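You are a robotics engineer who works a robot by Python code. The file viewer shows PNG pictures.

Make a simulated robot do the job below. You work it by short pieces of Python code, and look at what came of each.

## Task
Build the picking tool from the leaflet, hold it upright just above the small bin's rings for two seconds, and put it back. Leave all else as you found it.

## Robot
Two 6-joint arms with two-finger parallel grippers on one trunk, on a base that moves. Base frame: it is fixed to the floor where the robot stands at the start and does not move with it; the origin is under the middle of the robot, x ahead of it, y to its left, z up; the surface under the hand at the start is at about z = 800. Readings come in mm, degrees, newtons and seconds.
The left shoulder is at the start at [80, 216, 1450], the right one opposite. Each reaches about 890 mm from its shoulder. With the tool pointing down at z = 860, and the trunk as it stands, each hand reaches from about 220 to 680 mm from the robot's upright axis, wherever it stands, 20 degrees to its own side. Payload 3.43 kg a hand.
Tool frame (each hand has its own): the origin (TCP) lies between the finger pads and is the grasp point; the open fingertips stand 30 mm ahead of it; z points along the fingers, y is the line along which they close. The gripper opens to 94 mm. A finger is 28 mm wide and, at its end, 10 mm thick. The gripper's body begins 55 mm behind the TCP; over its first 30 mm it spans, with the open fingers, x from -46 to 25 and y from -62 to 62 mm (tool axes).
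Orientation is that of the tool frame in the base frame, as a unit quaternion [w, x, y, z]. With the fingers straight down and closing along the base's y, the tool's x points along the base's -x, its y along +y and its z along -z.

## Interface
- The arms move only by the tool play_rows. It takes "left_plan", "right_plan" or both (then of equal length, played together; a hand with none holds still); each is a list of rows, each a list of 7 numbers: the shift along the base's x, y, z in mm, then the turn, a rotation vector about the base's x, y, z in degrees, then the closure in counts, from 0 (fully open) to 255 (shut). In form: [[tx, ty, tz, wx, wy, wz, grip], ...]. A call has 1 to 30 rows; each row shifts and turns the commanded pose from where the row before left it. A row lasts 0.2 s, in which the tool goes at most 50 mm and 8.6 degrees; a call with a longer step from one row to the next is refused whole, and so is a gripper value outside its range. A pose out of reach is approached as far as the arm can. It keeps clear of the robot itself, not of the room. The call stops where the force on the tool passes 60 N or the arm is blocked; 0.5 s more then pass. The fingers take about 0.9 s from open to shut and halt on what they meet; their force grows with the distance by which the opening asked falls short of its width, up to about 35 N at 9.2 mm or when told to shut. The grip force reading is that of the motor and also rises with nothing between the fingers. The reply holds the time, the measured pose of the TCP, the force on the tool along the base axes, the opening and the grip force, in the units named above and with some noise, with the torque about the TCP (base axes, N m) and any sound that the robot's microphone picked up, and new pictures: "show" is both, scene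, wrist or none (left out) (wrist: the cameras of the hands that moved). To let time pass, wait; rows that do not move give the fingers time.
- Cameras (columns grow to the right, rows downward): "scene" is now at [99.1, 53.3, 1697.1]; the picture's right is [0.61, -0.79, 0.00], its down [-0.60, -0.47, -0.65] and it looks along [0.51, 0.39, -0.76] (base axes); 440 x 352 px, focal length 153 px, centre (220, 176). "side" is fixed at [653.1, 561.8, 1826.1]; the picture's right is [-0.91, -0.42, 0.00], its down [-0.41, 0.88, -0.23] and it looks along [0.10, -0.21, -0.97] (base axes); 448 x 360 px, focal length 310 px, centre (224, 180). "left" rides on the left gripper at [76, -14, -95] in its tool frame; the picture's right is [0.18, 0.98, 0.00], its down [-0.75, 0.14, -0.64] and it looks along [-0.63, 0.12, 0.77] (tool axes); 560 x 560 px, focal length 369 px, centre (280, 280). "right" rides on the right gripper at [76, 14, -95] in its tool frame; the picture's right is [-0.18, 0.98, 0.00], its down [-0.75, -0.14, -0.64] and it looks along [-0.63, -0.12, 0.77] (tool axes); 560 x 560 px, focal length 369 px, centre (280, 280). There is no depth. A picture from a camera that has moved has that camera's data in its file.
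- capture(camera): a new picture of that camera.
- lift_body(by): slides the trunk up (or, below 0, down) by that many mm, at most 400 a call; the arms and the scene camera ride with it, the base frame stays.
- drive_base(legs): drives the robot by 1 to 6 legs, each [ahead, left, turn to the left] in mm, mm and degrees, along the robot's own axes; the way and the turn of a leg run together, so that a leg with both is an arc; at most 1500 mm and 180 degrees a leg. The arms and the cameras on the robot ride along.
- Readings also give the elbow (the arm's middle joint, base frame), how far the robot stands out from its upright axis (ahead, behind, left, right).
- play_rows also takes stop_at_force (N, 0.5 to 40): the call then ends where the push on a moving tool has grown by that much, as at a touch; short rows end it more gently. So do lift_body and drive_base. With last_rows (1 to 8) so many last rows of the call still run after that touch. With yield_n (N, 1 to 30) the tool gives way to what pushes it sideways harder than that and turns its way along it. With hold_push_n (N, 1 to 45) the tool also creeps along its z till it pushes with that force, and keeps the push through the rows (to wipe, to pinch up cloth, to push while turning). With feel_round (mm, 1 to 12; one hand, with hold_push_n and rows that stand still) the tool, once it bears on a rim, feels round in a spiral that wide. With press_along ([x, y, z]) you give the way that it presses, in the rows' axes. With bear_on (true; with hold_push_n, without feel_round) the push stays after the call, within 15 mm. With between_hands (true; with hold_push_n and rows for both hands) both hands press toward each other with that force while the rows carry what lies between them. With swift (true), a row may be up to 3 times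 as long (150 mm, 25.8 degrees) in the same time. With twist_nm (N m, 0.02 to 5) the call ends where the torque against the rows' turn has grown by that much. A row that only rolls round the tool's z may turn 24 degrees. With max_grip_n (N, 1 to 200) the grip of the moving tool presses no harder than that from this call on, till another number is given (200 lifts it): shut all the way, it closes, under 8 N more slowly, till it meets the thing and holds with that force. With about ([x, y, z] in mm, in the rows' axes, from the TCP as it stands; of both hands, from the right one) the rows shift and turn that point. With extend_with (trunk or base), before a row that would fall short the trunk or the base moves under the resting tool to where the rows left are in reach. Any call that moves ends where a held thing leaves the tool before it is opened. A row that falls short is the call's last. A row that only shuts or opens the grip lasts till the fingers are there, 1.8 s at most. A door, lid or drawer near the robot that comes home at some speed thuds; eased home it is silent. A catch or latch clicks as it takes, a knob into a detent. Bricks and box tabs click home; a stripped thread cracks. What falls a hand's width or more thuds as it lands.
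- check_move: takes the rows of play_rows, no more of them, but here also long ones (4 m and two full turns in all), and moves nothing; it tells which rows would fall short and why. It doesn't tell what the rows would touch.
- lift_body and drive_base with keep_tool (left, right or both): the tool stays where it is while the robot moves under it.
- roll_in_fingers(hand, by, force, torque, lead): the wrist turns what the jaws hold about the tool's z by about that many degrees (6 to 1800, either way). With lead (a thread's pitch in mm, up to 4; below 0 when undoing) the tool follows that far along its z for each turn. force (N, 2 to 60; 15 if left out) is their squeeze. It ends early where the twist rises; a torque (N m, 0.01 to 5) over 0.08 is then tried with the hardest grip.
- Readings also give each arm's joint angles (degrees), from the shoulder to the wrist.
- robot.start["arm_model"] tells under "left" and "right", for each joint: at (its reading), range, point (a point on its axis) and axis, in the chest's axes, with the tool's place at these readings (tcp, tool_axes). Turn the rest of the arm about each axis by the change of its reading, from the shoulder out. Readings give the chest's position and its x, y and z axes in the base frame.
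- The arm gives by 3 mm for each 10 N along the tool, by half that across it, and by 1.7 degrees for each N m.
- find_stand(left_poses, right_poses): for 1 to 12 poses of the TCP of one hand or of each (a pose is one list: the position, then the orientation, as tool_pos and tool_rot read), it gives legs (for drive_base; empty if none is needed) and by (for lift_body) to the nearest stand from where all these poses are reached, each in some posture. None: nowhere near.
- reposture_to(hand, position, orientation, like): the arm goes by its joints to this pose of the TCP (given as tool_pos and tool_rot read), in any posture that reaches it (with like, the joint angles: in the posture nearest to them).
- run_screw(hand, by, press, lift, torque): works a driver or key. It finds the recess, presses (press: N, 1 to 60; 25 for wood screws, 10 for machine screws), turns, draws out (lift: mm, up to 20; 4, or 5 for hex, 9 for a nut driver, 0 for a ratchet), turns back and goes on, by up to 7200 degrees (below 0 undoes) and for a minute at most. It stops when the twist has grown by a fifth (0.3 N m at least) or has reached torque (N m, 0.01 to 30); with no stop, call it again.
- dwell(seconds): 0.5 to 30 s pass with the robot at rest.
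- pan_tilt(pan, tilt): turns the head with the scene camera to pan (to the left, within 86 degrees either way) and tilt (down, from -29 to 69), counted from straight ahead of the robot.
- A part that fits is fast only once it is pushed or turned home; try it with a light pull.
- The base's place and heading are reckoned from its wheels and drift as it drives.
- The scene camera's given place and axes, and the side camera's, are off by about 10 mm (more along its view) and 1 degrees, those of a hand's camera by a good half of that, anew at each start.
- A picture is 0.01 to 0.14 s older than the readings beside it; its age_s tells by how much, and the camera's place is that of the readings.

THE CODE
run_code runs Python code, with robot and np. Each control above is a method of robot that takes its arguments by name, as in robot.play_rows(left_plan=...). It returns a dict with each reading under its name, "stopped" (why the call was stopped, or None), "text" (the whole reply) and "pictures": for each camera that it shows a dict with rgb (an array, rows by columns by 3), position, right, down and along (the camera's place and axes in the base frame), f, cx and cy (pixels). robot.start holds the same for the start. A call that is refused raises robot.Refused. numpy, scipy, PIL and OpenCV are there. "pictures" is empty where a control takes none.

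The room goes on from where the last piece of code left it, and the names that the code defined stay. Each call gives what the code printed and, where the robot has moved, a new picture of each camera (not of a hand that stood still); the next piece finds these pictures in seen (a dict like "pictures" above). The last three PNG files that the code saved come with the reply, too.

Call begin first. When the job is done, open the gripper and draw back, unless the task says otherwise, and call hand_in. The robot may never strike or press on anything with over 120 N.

Request:
begin()

```text
The code runs in /workdir/runs/start0.
time_s: 0.0
left_tool_pos: [330.8, 455.8, 972.9]
left_tool_rot: [0.0, 0.0, 1.0, 0.0]
left_wrist_force: [-0.3, 0.1, -0.2]
left_ft_torque: [-0.01, -0.01, 0.03]
left_grip_width: 93.9
left_gripper_force: 0.1
left_joint angles: [43.8, 0.4, 0.0, 112.7, 0.0, -113.0, -43.8]
left_elbow: [105.5, 245.6, 1089.4]
right_tool_pos: [530.0, 41.3, 973.7]
right_tool_rot: [0.0, -0.001, 1.0, -0.001]
right_wrist_force: [0.1, -0.5, 0.4]
right_ft_torque: [-0.03, -0.02, 0.01]
right_grip_width: 93.8
right_gripper_force: 0.0
right_joint angles: [-29.8, 27.5, 0.0, 75.0, 0.0, -102.5, 29.8]
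right_elbow: [255.6, -113.8, 1146.2]
trunk travel left (down, up): [-782.0, 58.0]
robot x, y, heading: [1.2, 1.4, -0.2]
stands out: [582.0, 332.0, 517.0, 311.0]
chest position: [-0.8, 1.5, 1450.5]
chest axes: [[1.0, 0.0, -0.0002], [0.0, 1.0, -0.0001], [0.0002, 0.0001, 1.0]]
head pan, tilt: [37.7, 49.8]
at 0 s; pictures: scene, right, left, side
```

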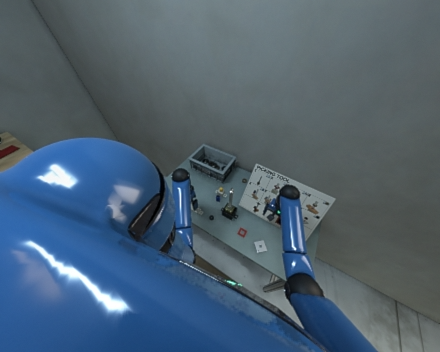

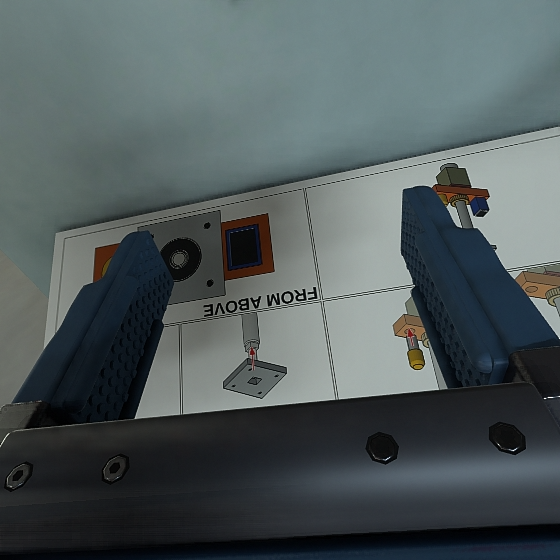

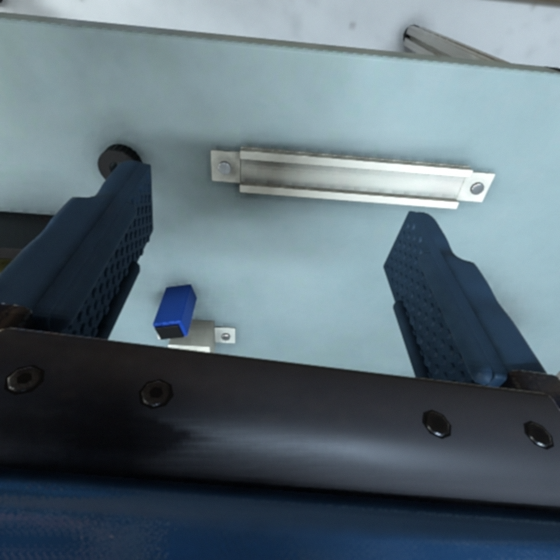

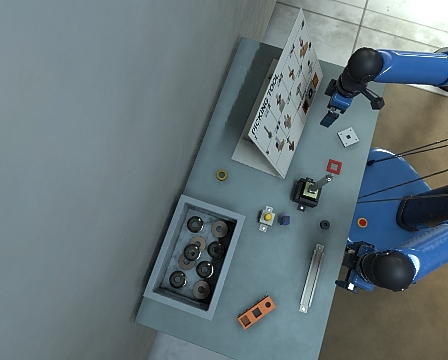

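```python
from PIL import Image
import cv2, json
print(robot.start.keys())
print(json.dumps(robot.start['arm_model'],default=str)[:4000])
P=robot.start['pictures']
for k,p in P.items():
    print(k,{a:(np.round(b,3).tolist() if a!='rgb' else b.shape) for a,b in p.items()})
def up(p,box=None,s=3,name='a.png'):
    im=Image.fromarray(p['rgb'] if isinstance(p,dict) else p)
    if box: im=im.crop(box)
    im=im.resize((int(im.width*s),int(im.height*s)),Image.LANCZOS); im.save(name)
up(P['side'],(120,0,448,360),4,'a.png')
up(P['scene'],(150,120,360,310),5,'b.png')
```

```text
dict_keys(['stopped', 'text', 'time_s', 'left_tool_pos', 'left_tool_rot', 'left_wrist_force', 'left_ft_torque', 'left_grip_width', 'left_gripper_force', 'left_joint angles', 'left_elbow', 'right_tool_pos', 'right_tool_rot', 'right_wrist_force', 'right_ft_torque', 'right_grip_width', 'right_gripper_force', 'right_joint angles', 'right_elbow', 'trunk travel left (down, up)', 'robot x, y, heading', 'stands out', 'chest position', 'chest axes', 'head pan, tilt', 'pictures', 'arm_model'])
{"left": {"at": [43.77, 0.36, 0.0, 112.72, -0.03, -113.04, -43.81], "range": [[-107.0, 107.0], [-66.0, 124.0], [0.0, 0.0], [2.0, 147.0], [-164.0, 164.0], [-115.0, 115.0], [-172.0, 172.0]], "point": [[79.7, 215.5, 102.1], [79.7, 215.5, 0.2], [80.2, 216.0, -108.5], [108.2, 242.7, -361.9], [186.1, 317.4, -356.1], [329.6, 454.8, -271.5], [329.6, 454.9, -341.5]], "axis": [[-0.0002, -0.0001, 1.0], [0.6917, -0.7222, 0.0001], [0.0, 0.0, 0.0], [0.6917, -0.7222, 0.0001], [-0.6643, -0.6363, -0.3922], [0.6919, -0.722, -0.0004], [-0.0004, -0.001, 1.0]], "slides": [false, false, false, false, false, false, false], "tcp": [329.7, 455.0, -476.5], "tool_axes": [[-1.0, 0.0005, -0.0004], [0.0005, 1.0, 0.001], [0.0004, 0.001, -1.0]]}, "right":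 {"at": [-29.82, 27.48, 0.0, 75.01, 0.0, -102.49, 29.82], "range": [[-107.0, 107.0], [-66.0, 124.0], [0.0, 0.0], [2.0, 147.0], [-164.0, 164.0], [-115.0, 115.0], [-172.0, 172.0]], "point": [[79.7, -215.8, 102.1], [79.7, -215.8, 0.2], [123.3, -190.8, -96.2], [253.4, -116.2, -304.2], [346.4, -62.9, -318.3], [529.3, 41.9, -271.6], [529.3, 41.9, -341.6]], "axis": [[0.0002, 0.0001, -1.0], [0.4973, -0.8676, 0.0], [0.0, 0.0, 0.0], [0.4973, -0.8676, 0.0], [0.847, 0.4855, 0.2166], [0.4973, -0.8676, 0.0], [0.0003, 0.0001, -1.0]], "slides": [false, false, false, false, false, false, false], "tcp": [529.3, 42.0, -476.6], "tool_axes": [[-1.0, -0.0001, -0.0003], [-0.0001, 1.0, 0.0001], [0.0003, 0.0001, -1.0]]}}
scene {'position': [99.1, 53.3, 1697.1], 'right': [0.611, -0.792, 0.0], 'down': [-0.605, -0.466, -0.646], 'along': [0.511, 0.394, -0.764], 'f': 153.1, 'cx': 220.0, 'cy': 176.0, 'age_s': 0.031, 'rgb': (352, 440, 3)}
right {'position': [453.8, 56.2, 1067.3], 'right': [0.185, 0.983, 0.0], 'down': [0.755, -0.142, 0.64], 'along': [0.629, -0.118, -0.768], 'f': 368.7, 'cx': 280.0, 'cy': 280.0, 'age_s': 0.052, 'rgb': (560, 560, 3)}
left {'position': [254.2, 439.6, 1068.0], 'right': [-0.184, 0.983, 0.003], 'down': [0.752, 0.139, 0.644], 'along': [0.632, 0.121, -0.765], 'f': 368.7, 'cx': 280.0, 'cy': 280.0, 'age_s': 0.045, 'rgb': (560, 560, 3)}
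side {'position': [653.1, 561.8, 1826.1], 'right': [-0.907, -0.422, 0.0], 'down': [-0.41, 0.882, -0.231], 'along': [0.098, -0.21, -0.973], 'f': 310.4, 'cx': 224.0, 'cy': 180.0, 'age_s': 0.059, 'rgb': (360, 448, 3)}
at 0 s; pictures: a.png, b.png
```

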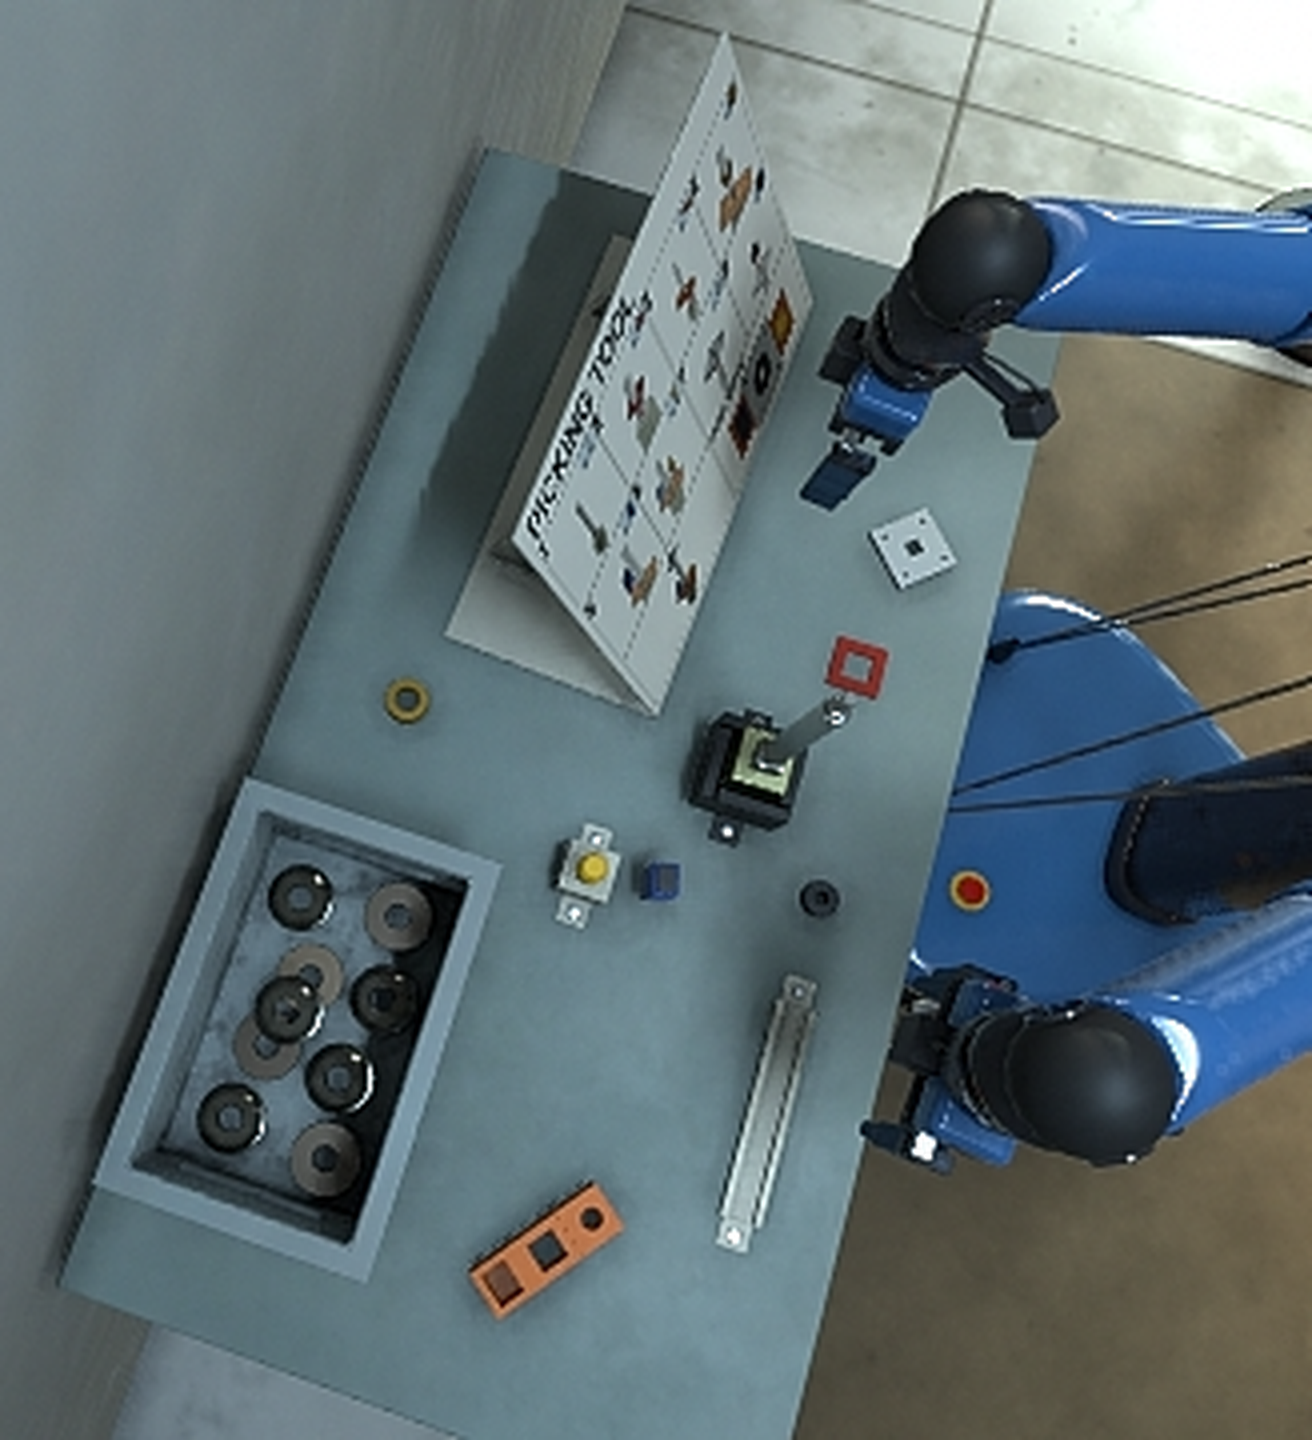

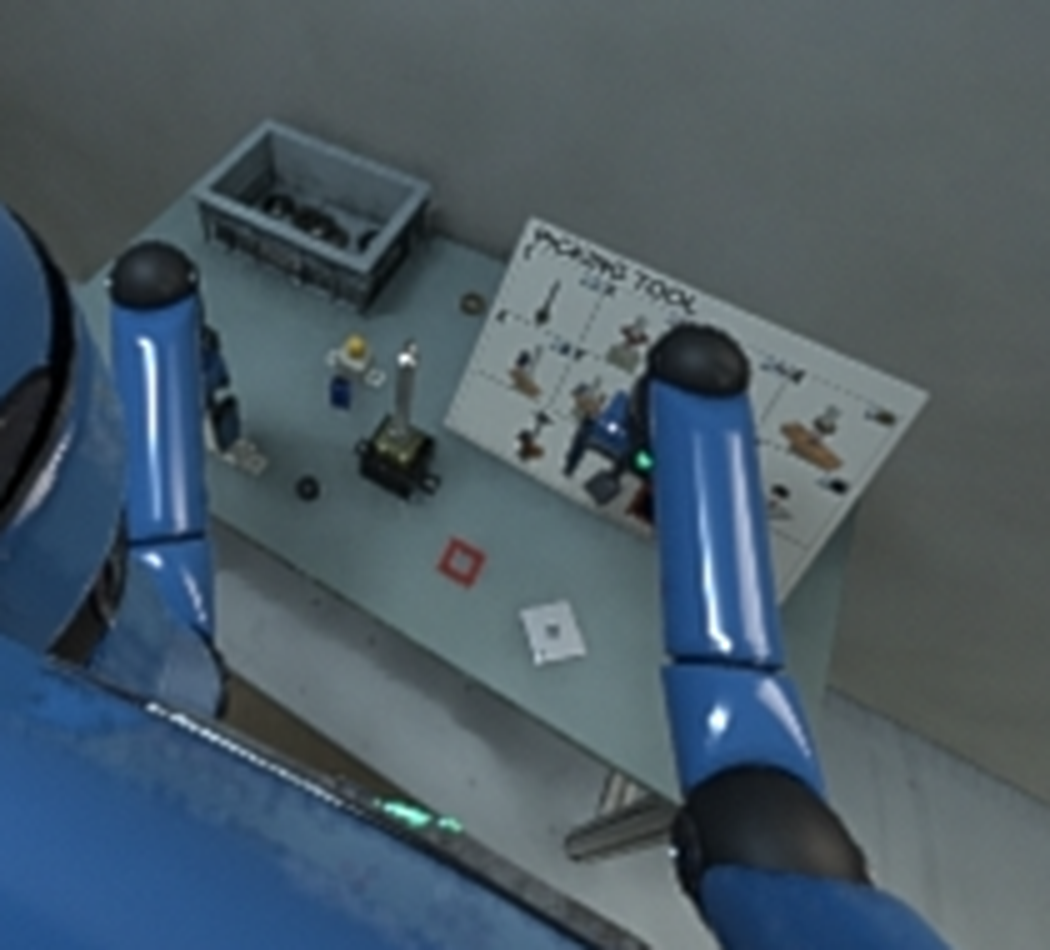

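```python
from scipy.spatial.transform import Rotation as Rot
def ray(p,u,v):
    d=np.array(p['along'])+np.array(p['right'])*(u-p['cx'])/p['f']+np.array(p['down'])*(v-p['cy'])/p['f']
    return np.array(p['position'],float),d/np.linalg.norm(d)
def onz(p,u,v,z):
    o,d=ray(p,u,v); return o+d*(z-o[2])/d[2]
def proj(p,X):
    X=np.array(X,float)-np.array(p['position']); z=X@np.array(p['along'])
    return np.stack([p['cx']+p['f']*(X@np.array(p['right']))/z,p['cy']+p['f']*(X@np.array(p['down']))/z],-1)
def tri(*obs):
    A=np.zeros((3,3));b=np.zeros(3);R=[]
    for p,u,v in obs:
        o,d=ray(p,u,v);M=np.eye(3)-np.outer(d,d);A+=M;b+=M@o;R.append((o,M))
    X=np.linalg.solve(A,b)
    return X,[round(float(np.linalg.norm(M@(X-o))),1) for o,M in R]
np.set_printoptions(precision=2,suppress=True,linewidth=150)
S0=P['side'];C0=P['scene']
sd=lambda u,v:(S0,120+u/4,v/4)
sc=lambda u,v:(C0,150+u/5,120+v/5)
for n,a,b in [('leaf TL',(515,540),(530,218)),('leaf TR',(725,35),(928,395)),('leaf BL',(655,712),(446,425)),('plate',(912,548),(552,631)),('red',(858,667),(462,562)),('shaft top',(836,713),(407,355)),('blk',(818,899),(307,488)),('blue',(664,881),(341,385)),('yellow',(592,867),(356,346)),('ring',(407,701),(472,303)),('bin c',(500,863),(368,272)),('bin c2',(250,780),(430,185)),('bin c3',(367,1282),(193,190)),('bin c4',(95,1185),(270,122))]:
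    print(n,*tri(sd(*a),sc(*b)), onz(*sd(*a),800))
for n,a in [('orange',(547,1249)),('rail1',(798,992)),('rail2',(733,1237)),('leafBR',(812,300)),('tablec',(60,1283)),('tablec',(487,150)),('edge',(1062,340)),('edge',(795,1435))]:
    print(n,onz(*sd(*a),800))
```

```text
leaf TL [ 719.05  267.14 1073.3 ] [3.1, 3.1] [745.64 156.53 800.  ]
leaf TR [ 739.09 -146.56 1075.12] [2.7, 2.7] [ 772.47 -410.6   800.  ]
leaf BL [573.17 256.4  814.96] [3.9, 3.9] [574.54 248.72 800.  ]
plate [428.88  27.8  817.51] [2.6, 2.6] [426.47  16.25 800.  ]
red [433.58 145.91 814.14] [2.0, 2.0] [431.78 138.43 800.  ]
shaft top [ 487.65  278.33 1052.49] [1.2, 1.2] [434.63 184.57 800.  ]
blk [394.61 344.11 815.31] [3.1, 3.1] [392.84 338.54 800.  ]
blue [518.6  389.   850.95] [2.2, 2.2] [513.11 378.26 800.  ]
yellow [574.1  405.47 862.17] [3.4, 3.4] [571.43 392.67 800.  ]
ring [765.26 336.15 817.67] [4.0, 4.0] [769.91 328.99 800.  ]
bin c [642.06 440.07 925.85] [1.6, 1.6] [641.69 421.72 800.  ]
bin c2 [830.98 464.64 931.24] [4.3, 4.3] [860.47 446.62 800.  ]
bin c3 [608.78 734.05 930.66] [0.9, 0.9] [603.08 758.38 800.  ]
bin c4 [804.74 759.18 920.15] [1.0, 1.0] [825.64 784.5  800.  ]
orange [487.36 678.47 800.  ]
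rail1 [381.06 415.37 800.  ]
rail2 [360.47 609.87 800.  ]
leafBR [ 592.56 -174.99  800.  ]
tablec [816.21 858.35 800.  ]
tablec [ 930.23 -194.14  800.  ]
edge [ 370.39 -233.2   800.  ]
edge [267.49 719.23 800.  ]
at 0 s; pictures: none, as the robot has not moved
```

```python
last=robot.start
def q2R(q): return Rot.from_quat([q[1],q[2],q[3],q[0]])
def R2q(R): q=R.as_quat(); return [q[3],q[0],q[1],q[2]]
DOWN=q2R([0,0,1,0])
def pose(h): return np.array(last[h+'_tool_pos'],float),q2R(last[h+'_tool_rot'])
G={'left':0,'right':0}
def brief(r,hs=('left','right')):
    for h in hs:
        R=q2R(r[h+'_tool_rot']);
        print(h,'pos',r[h+'_tool_pos'],'rv',np.round((R*DOWN.inv()).as_rotvec(degrees=True),1),'F',r[h+'_wrist_force'],'T',r[h+'_ft_torque'],'w',r[h+'_grip_width'],'gf',r[h+'_gripper_force'])
    if r.get('stopped'): print('STOPPED',r['stopped'])
    for l in r['text'].split('\n'):
        if any(k in l.lower() for k in ['sound','heard','click','thud','short']): print('  >>',l)
def mkrows(h,p=None,R=None,step=30,astep=6,g=None,d=None):
    p0,R0=pose(h)
    dp=np.array(d,float) if d is not None else (np.zeros(3) if p is None else np.array(p,float)-p0)
    rv=np.zeros(3) if R is None else (R*R0.inv()).as_rotvec(degrees=True)
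    n=int(max(1,np.ceil(np.linalg.norm(dp)/step),np.ceil(np.linalg.norm(rv)/astep)))
    g=G[h] if g is None else g
    return [list(map(float,dp/n))+list(map(float,rv/n))+[g] for i in range(n)]
def play(h,rows,quiet=False,**kw):
    global last
    for i in range(0,len(rows),30):
        last=robot.play_rows(**{h+'_plan':rows[i:i+30]},**kw)
        G[h]=rows[min(i+29,len(rows)-1)][6]
        if last['stopped']: break
    if not quiet or last['stopped']: brief(last,(h,))
    return last
def mv(h,p=None,R=None,step=30,astep=6,g=None,d=None,**kw):
    return play(h,mkrows(h,p,R,step,astep,g,d),**kw)
def ori(yaw=0,pitch=0,roll=0):
    # pitch>0: fingers lean forward (before yaw)
    return Rot.from_euler('z',yaw,degrees=True)*Rot.from_euler('y',-pitch,degrees=True)*Rot.from_euler('x',roll,degrees=True)*DOWN
def cap(c):
    r=robot.capture(camera=c); return r['pictures'][c]
def chk(h,p,R):
    r=robot.check_move(**{h+'_plan':mkrows(h,p,R,step=45,astep=8)}); print(r['text'])
chk('right',(500,30,1075),ori(5,42))
```

```text
every row is in reach
at 0 s; pictures: scene, side
```

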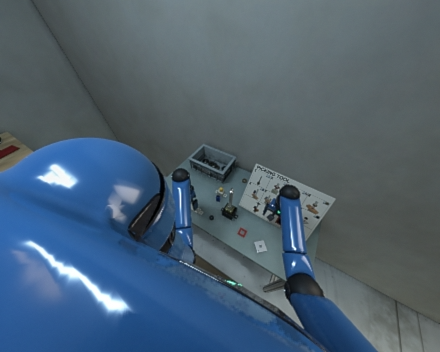

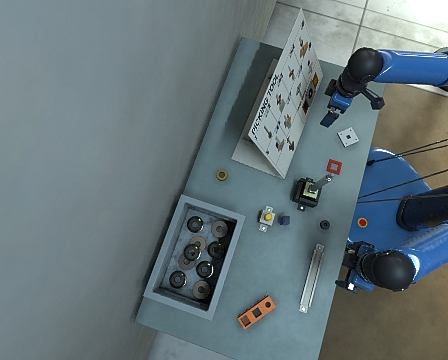

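```python
mv('right',(500,30,1075),ori(5,42))
p=cap('right'); L1=p
up(p['rgb'][::-1,::-1].copy(),None,2.5,'a.png')
```

```text
right pos [497.9, 28.6, 1074.1] rv [  2.  -42.1   4.6] F [-0.1, -0.7, -0.2] T [-0.01, 0.01, 0.0] w 93.8 gf 0.1
at 2 s; pictures: scene, right, side, a.png
```

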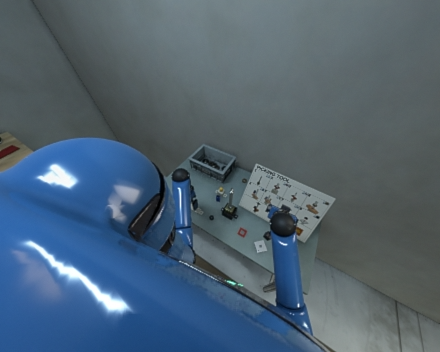

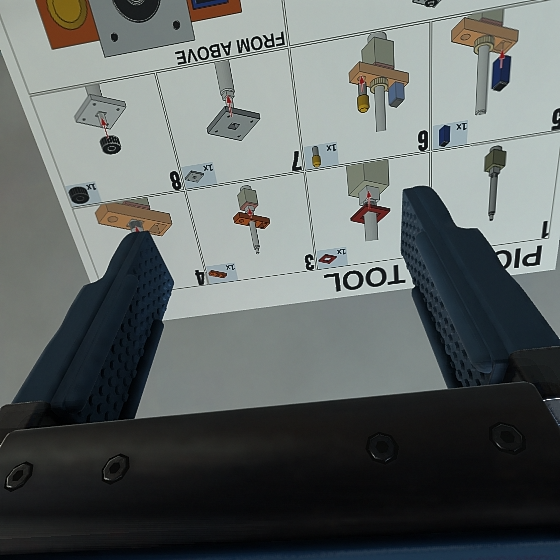

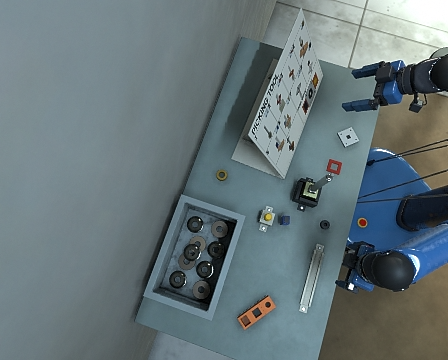

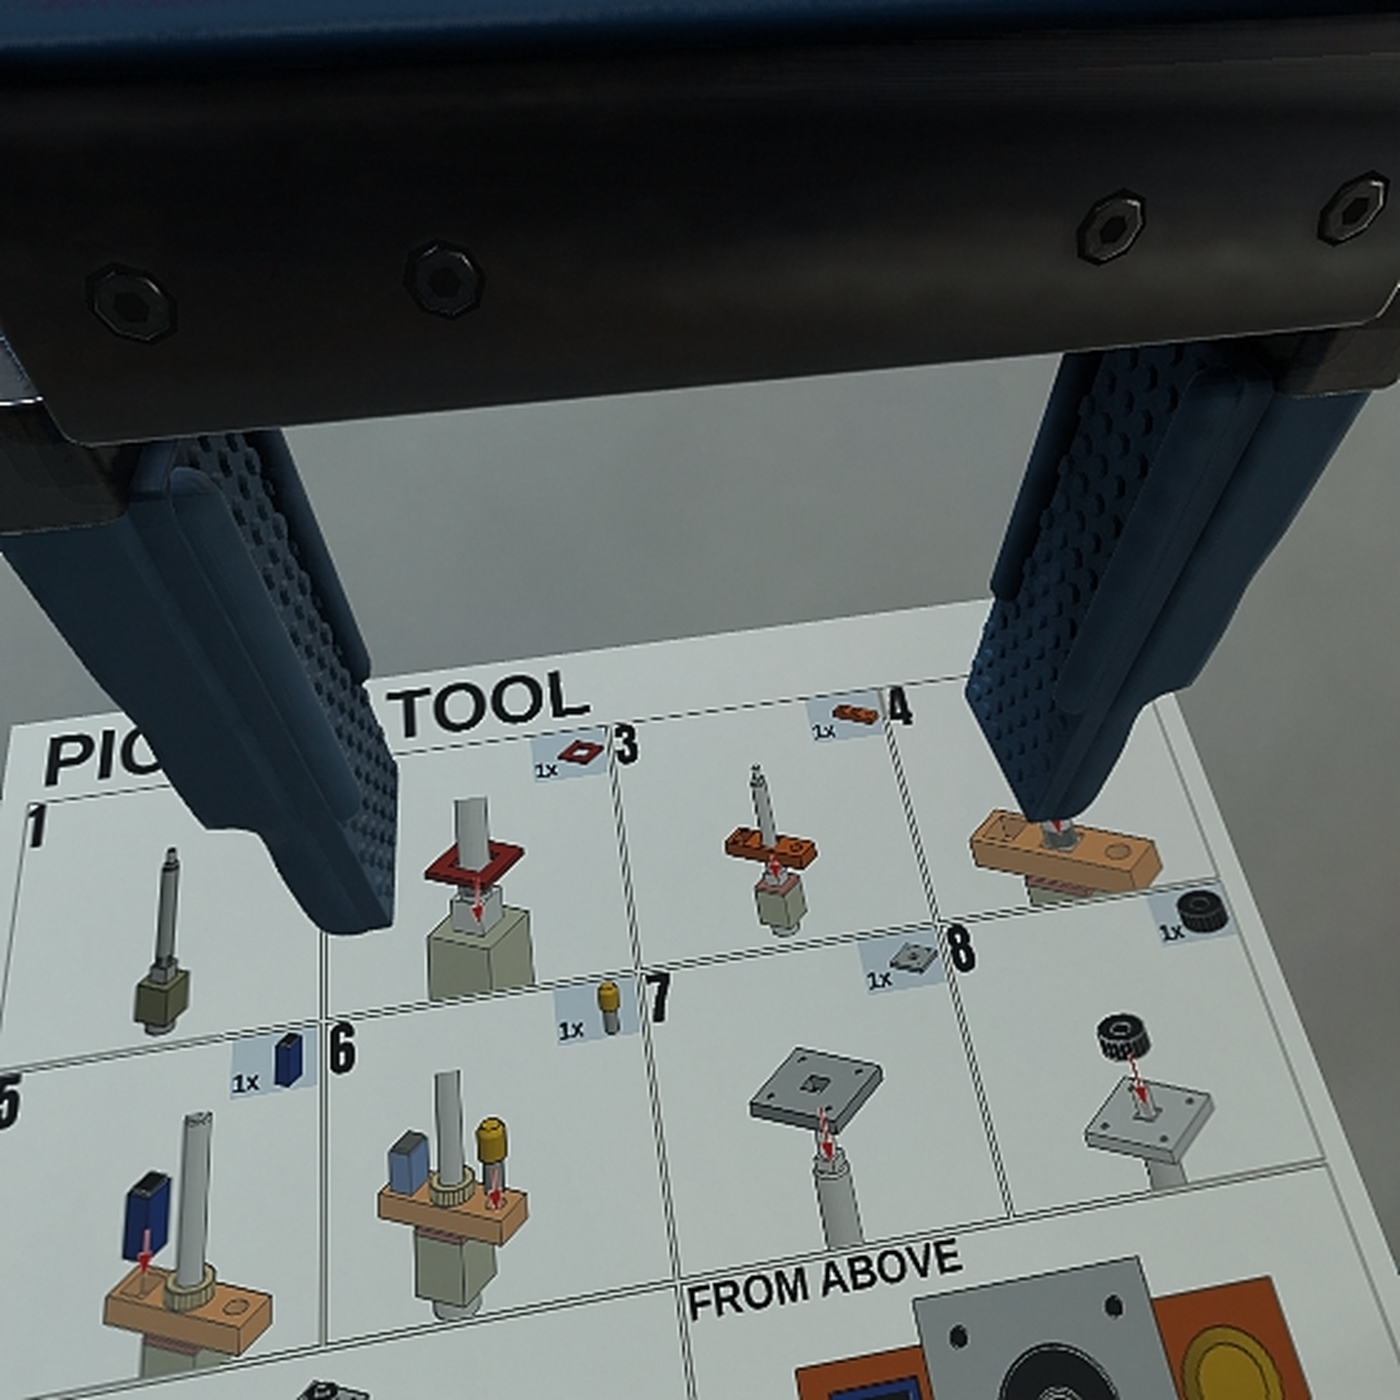

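```python
CAM={'right':dict(pos=np.array([76,14,-95.]),right=np.array([-0.18,0.98,0]),down=np.array([-0.75,-0.14,-0.64]),along=np.array([-0.63,-0.12,0.77])),
     'left':dict(pos=np.array([76,-14,-95.]),right=np.array([0.18,0.98,0]),down=np.array([-0.75,0.14,-0.64]),along=np.array([-0.63,0.12,0.77]))}
def lookpos(h,T,dist,R,u=280,v=140):
    c=CAM[h]; d=c['along']+c['right']*(u-280)/369+c['down']*(v-280)/369; d/=np.linalg.norm(d)
    return np.array(T,float)-R.apply(c['pos']+d*dist)
BL=np.array([573,256,810.]);TL=np.array([719,267,1068.]);TR=np.array([739,-147,1068.])
def leaf(a,b): return TL+(TR-TL)*a+(BL-TL)*b
LV={}
R=ori(5,42)
for n,(a,b) in {'tr':(0.75,0.27),'tl':(0.3,0.27),'ml':(0.27,0.55)}.items():
    t=lookpos('right',leaf(a,b),235,R); print(n,t)
for n,(a,b) in {'tr':(0.75,0.27),'tl':(0.3,0.27),'ml':(0.27,0.55)}.items():
    t=lookpos('right',leaf(a,b),235,R); chk('right',t,R)
```

```text
tr [ 610.09  -53.2  1092.9 ]
tl [ 601.09  133.1  1092.9 ]
ml [ 559.61  142.44 1020.66]
every row is in reach
every row is in reach
every row is in reach
at 2 s; pictures: scene, side
```

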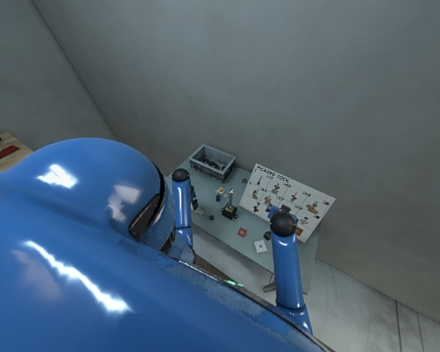

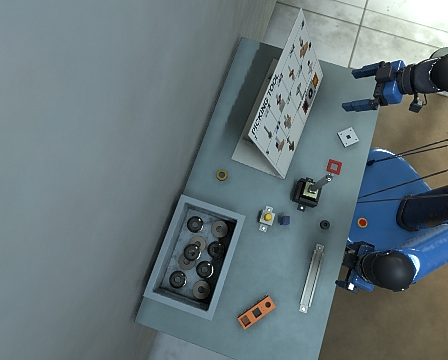

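```python
for i,(n,(a,b)) in enumerate({'tr':(0.75,0.27),'tl':(0.3,0.27),'ml':(0.3,0.55)}.items()):
    t=lookpos('right',leaf(a,b),235,R); mv('right',t,R)
    p=cap('right');LV[n]=p
    up(p['rgb'][::-1,::-1].copy(),(0,200,560,560),2.8,'abc'[i]+'.png')
```

```text
right pos [609.7, -49.9, 1092.6] rv [  2.1 -42.1   4.8] F [0.3, 0.3, 0.5] T [0.01, 0.02, 0.02] w 93.8 gf 0.2
right pos [601.1, 133.9, 1093.9] rv [  1.6 -41.7   4.6] F [0.0, -0.4, 0.6] T [0.01, 0.01, -0.01] w 93.8 gf 0.0
right pos [560.6, 129.9, 1020.2] rv [  1.4 -42.    4.9] F [0.4, -0.1, -1.0] T [0.0, 0.02, -0.02] w 93.8 gf 0.1
at 7 s; pictures: scene, right, side, a.png, b.png, c.png
```

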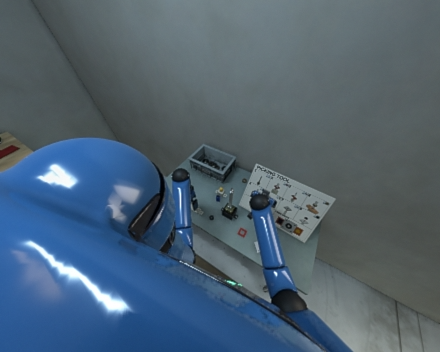

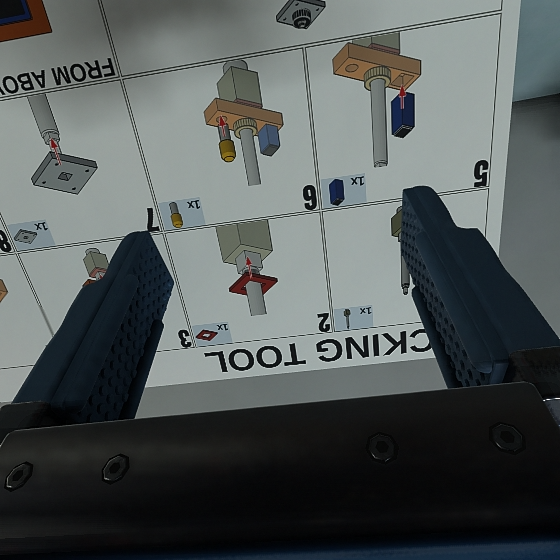

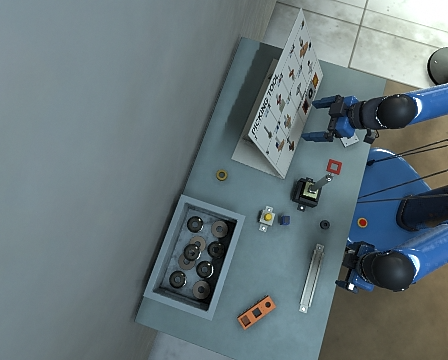

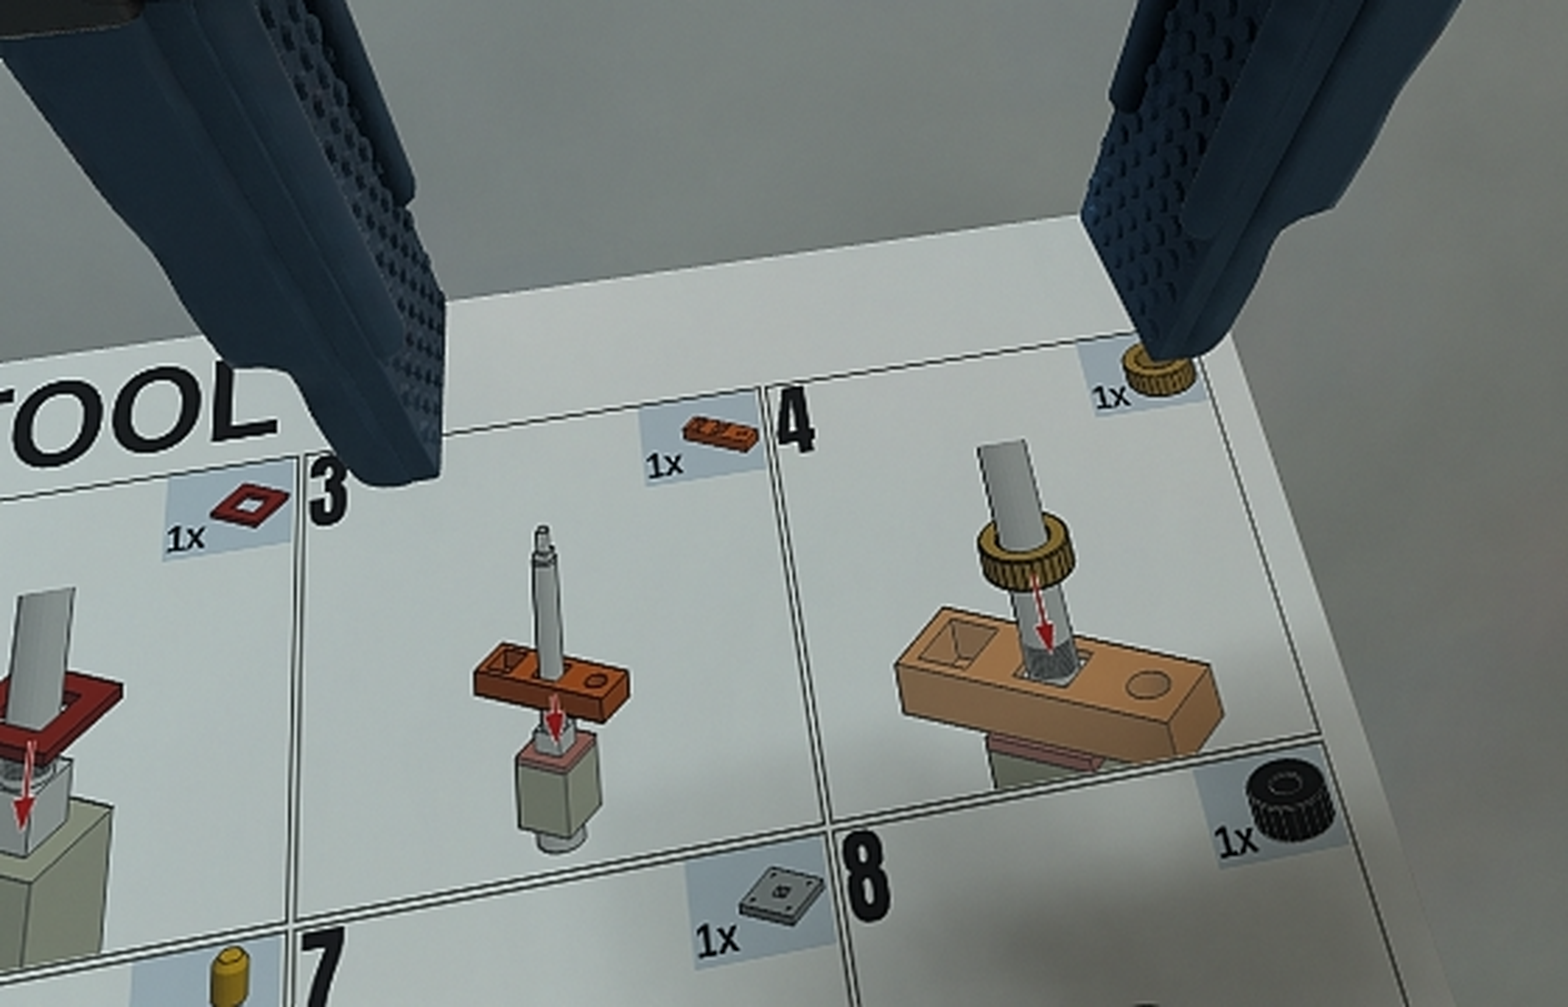

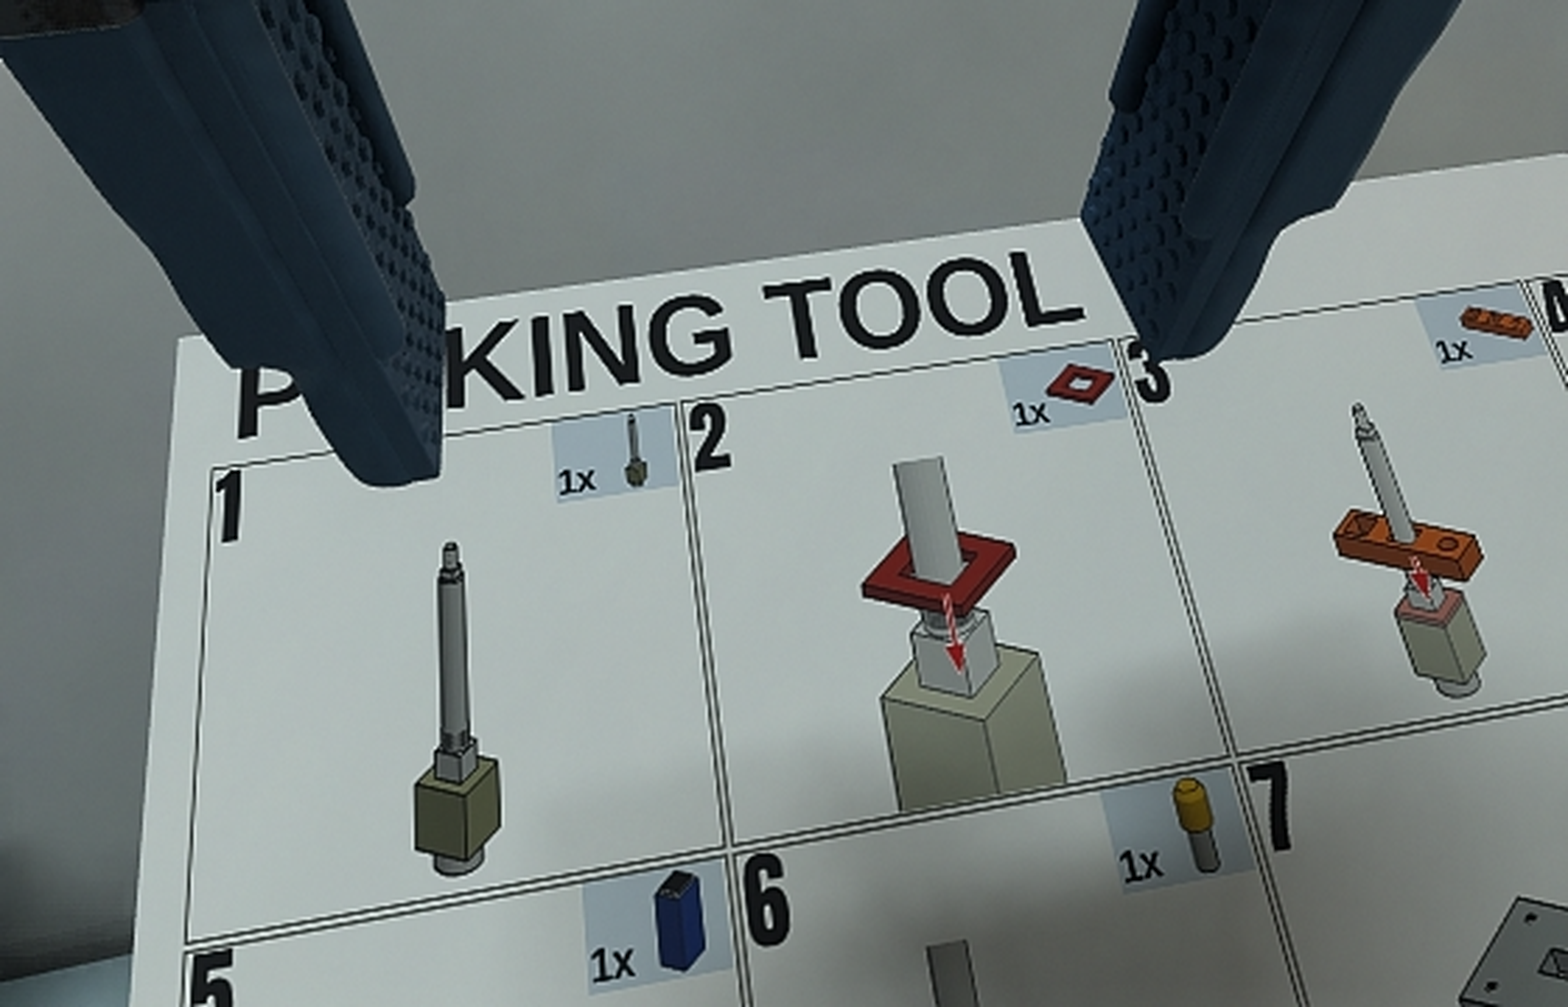

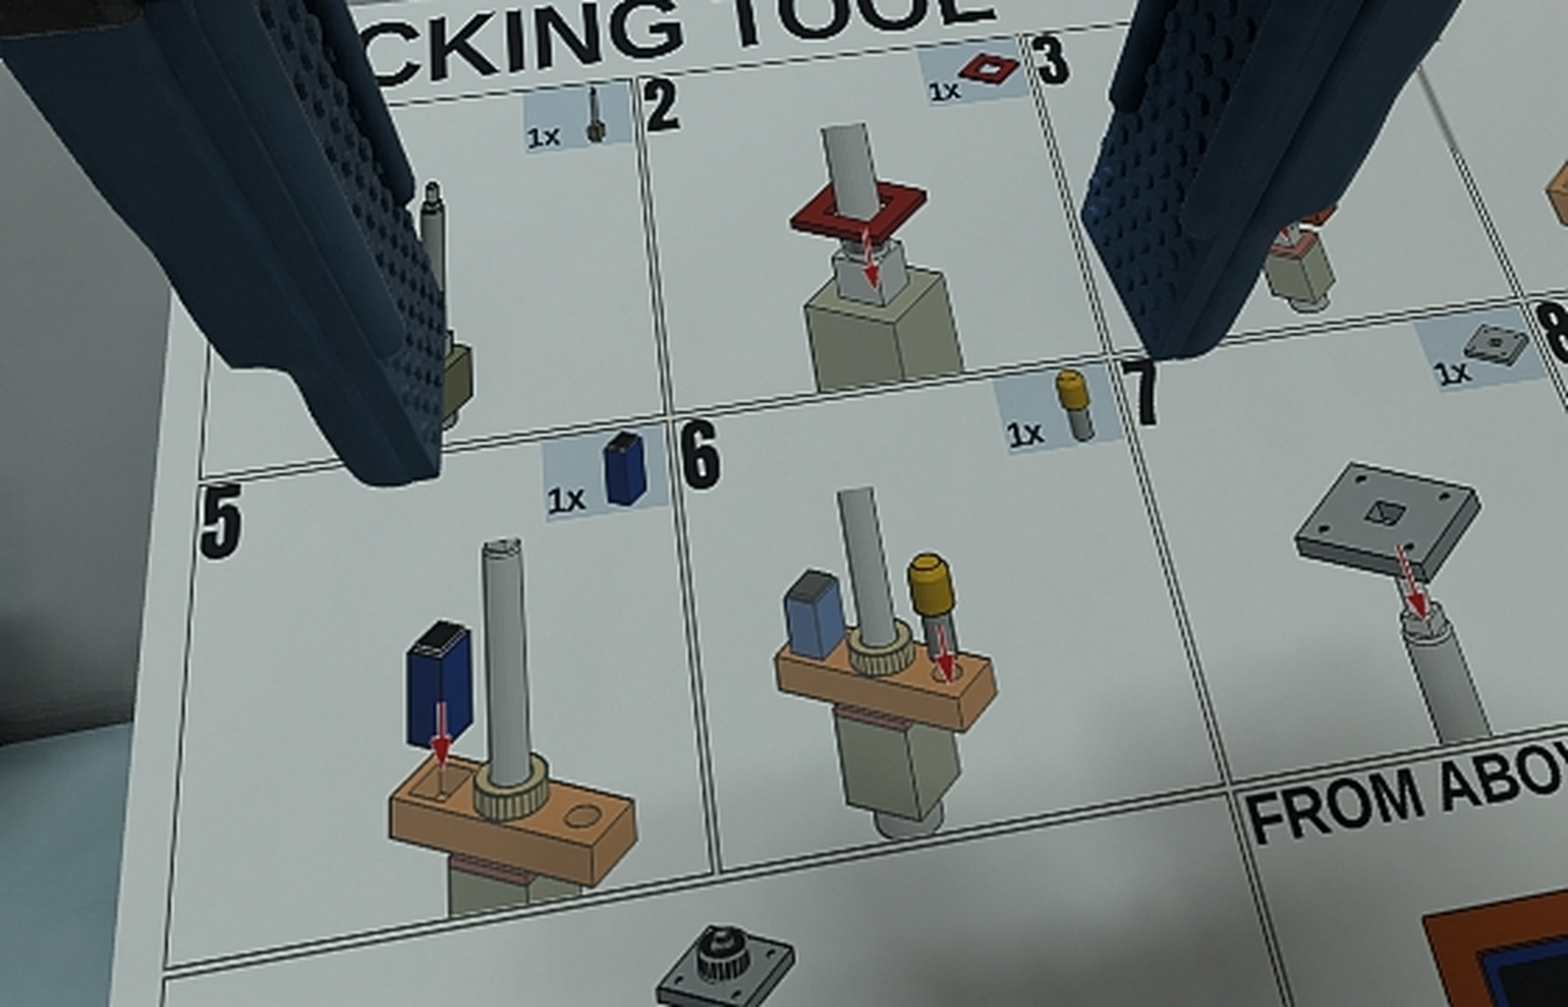

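```python
R=ori(5,36)
for i,(n,(a,b)) in enumerate({'bl':(0.3,0.85),'br':(0.72,0.85),'mr':(0.75,0.55)}.items()):
    t=lookpos('right',leaf(a,b),230,R); print(t); mv('right',t,R)
    p=cap('right');LV[n]=p
    up(p['rgb'][::-1,::-1].copy(),(0,200,560,560),2.8,'abc'[i]+'.png')
```

```text
[530.81 127.67 948.73]
right pos [532.7, 128.2, 952.2] rv [  2.  -36.3   5.1] F [0.4, 0.4, -0.6] T [0.01, 0.02, 0.01] w 93.8 gf 0.0
[539.21 -46.21 948.73]
right pos [538.6, -46.5, 948.3] rv [  1.6 -35.8   4.8] F [0.7, -0.5, 0.0] T [0.02, 0.0, 0.02] w 93.8 gf 0.1
[ 583.61  -55.33 1026.13]
right pos [583.4, -60.7, 1024.7] rv [  1.6 -35.8   4.7] F [-0.3, -0.3, 0.1] T [0.0, 0.01, 0.02] w 93.8 gf 0.2
at 11 s; pictures: scene, right, side, a.png, b.png, c.png
```

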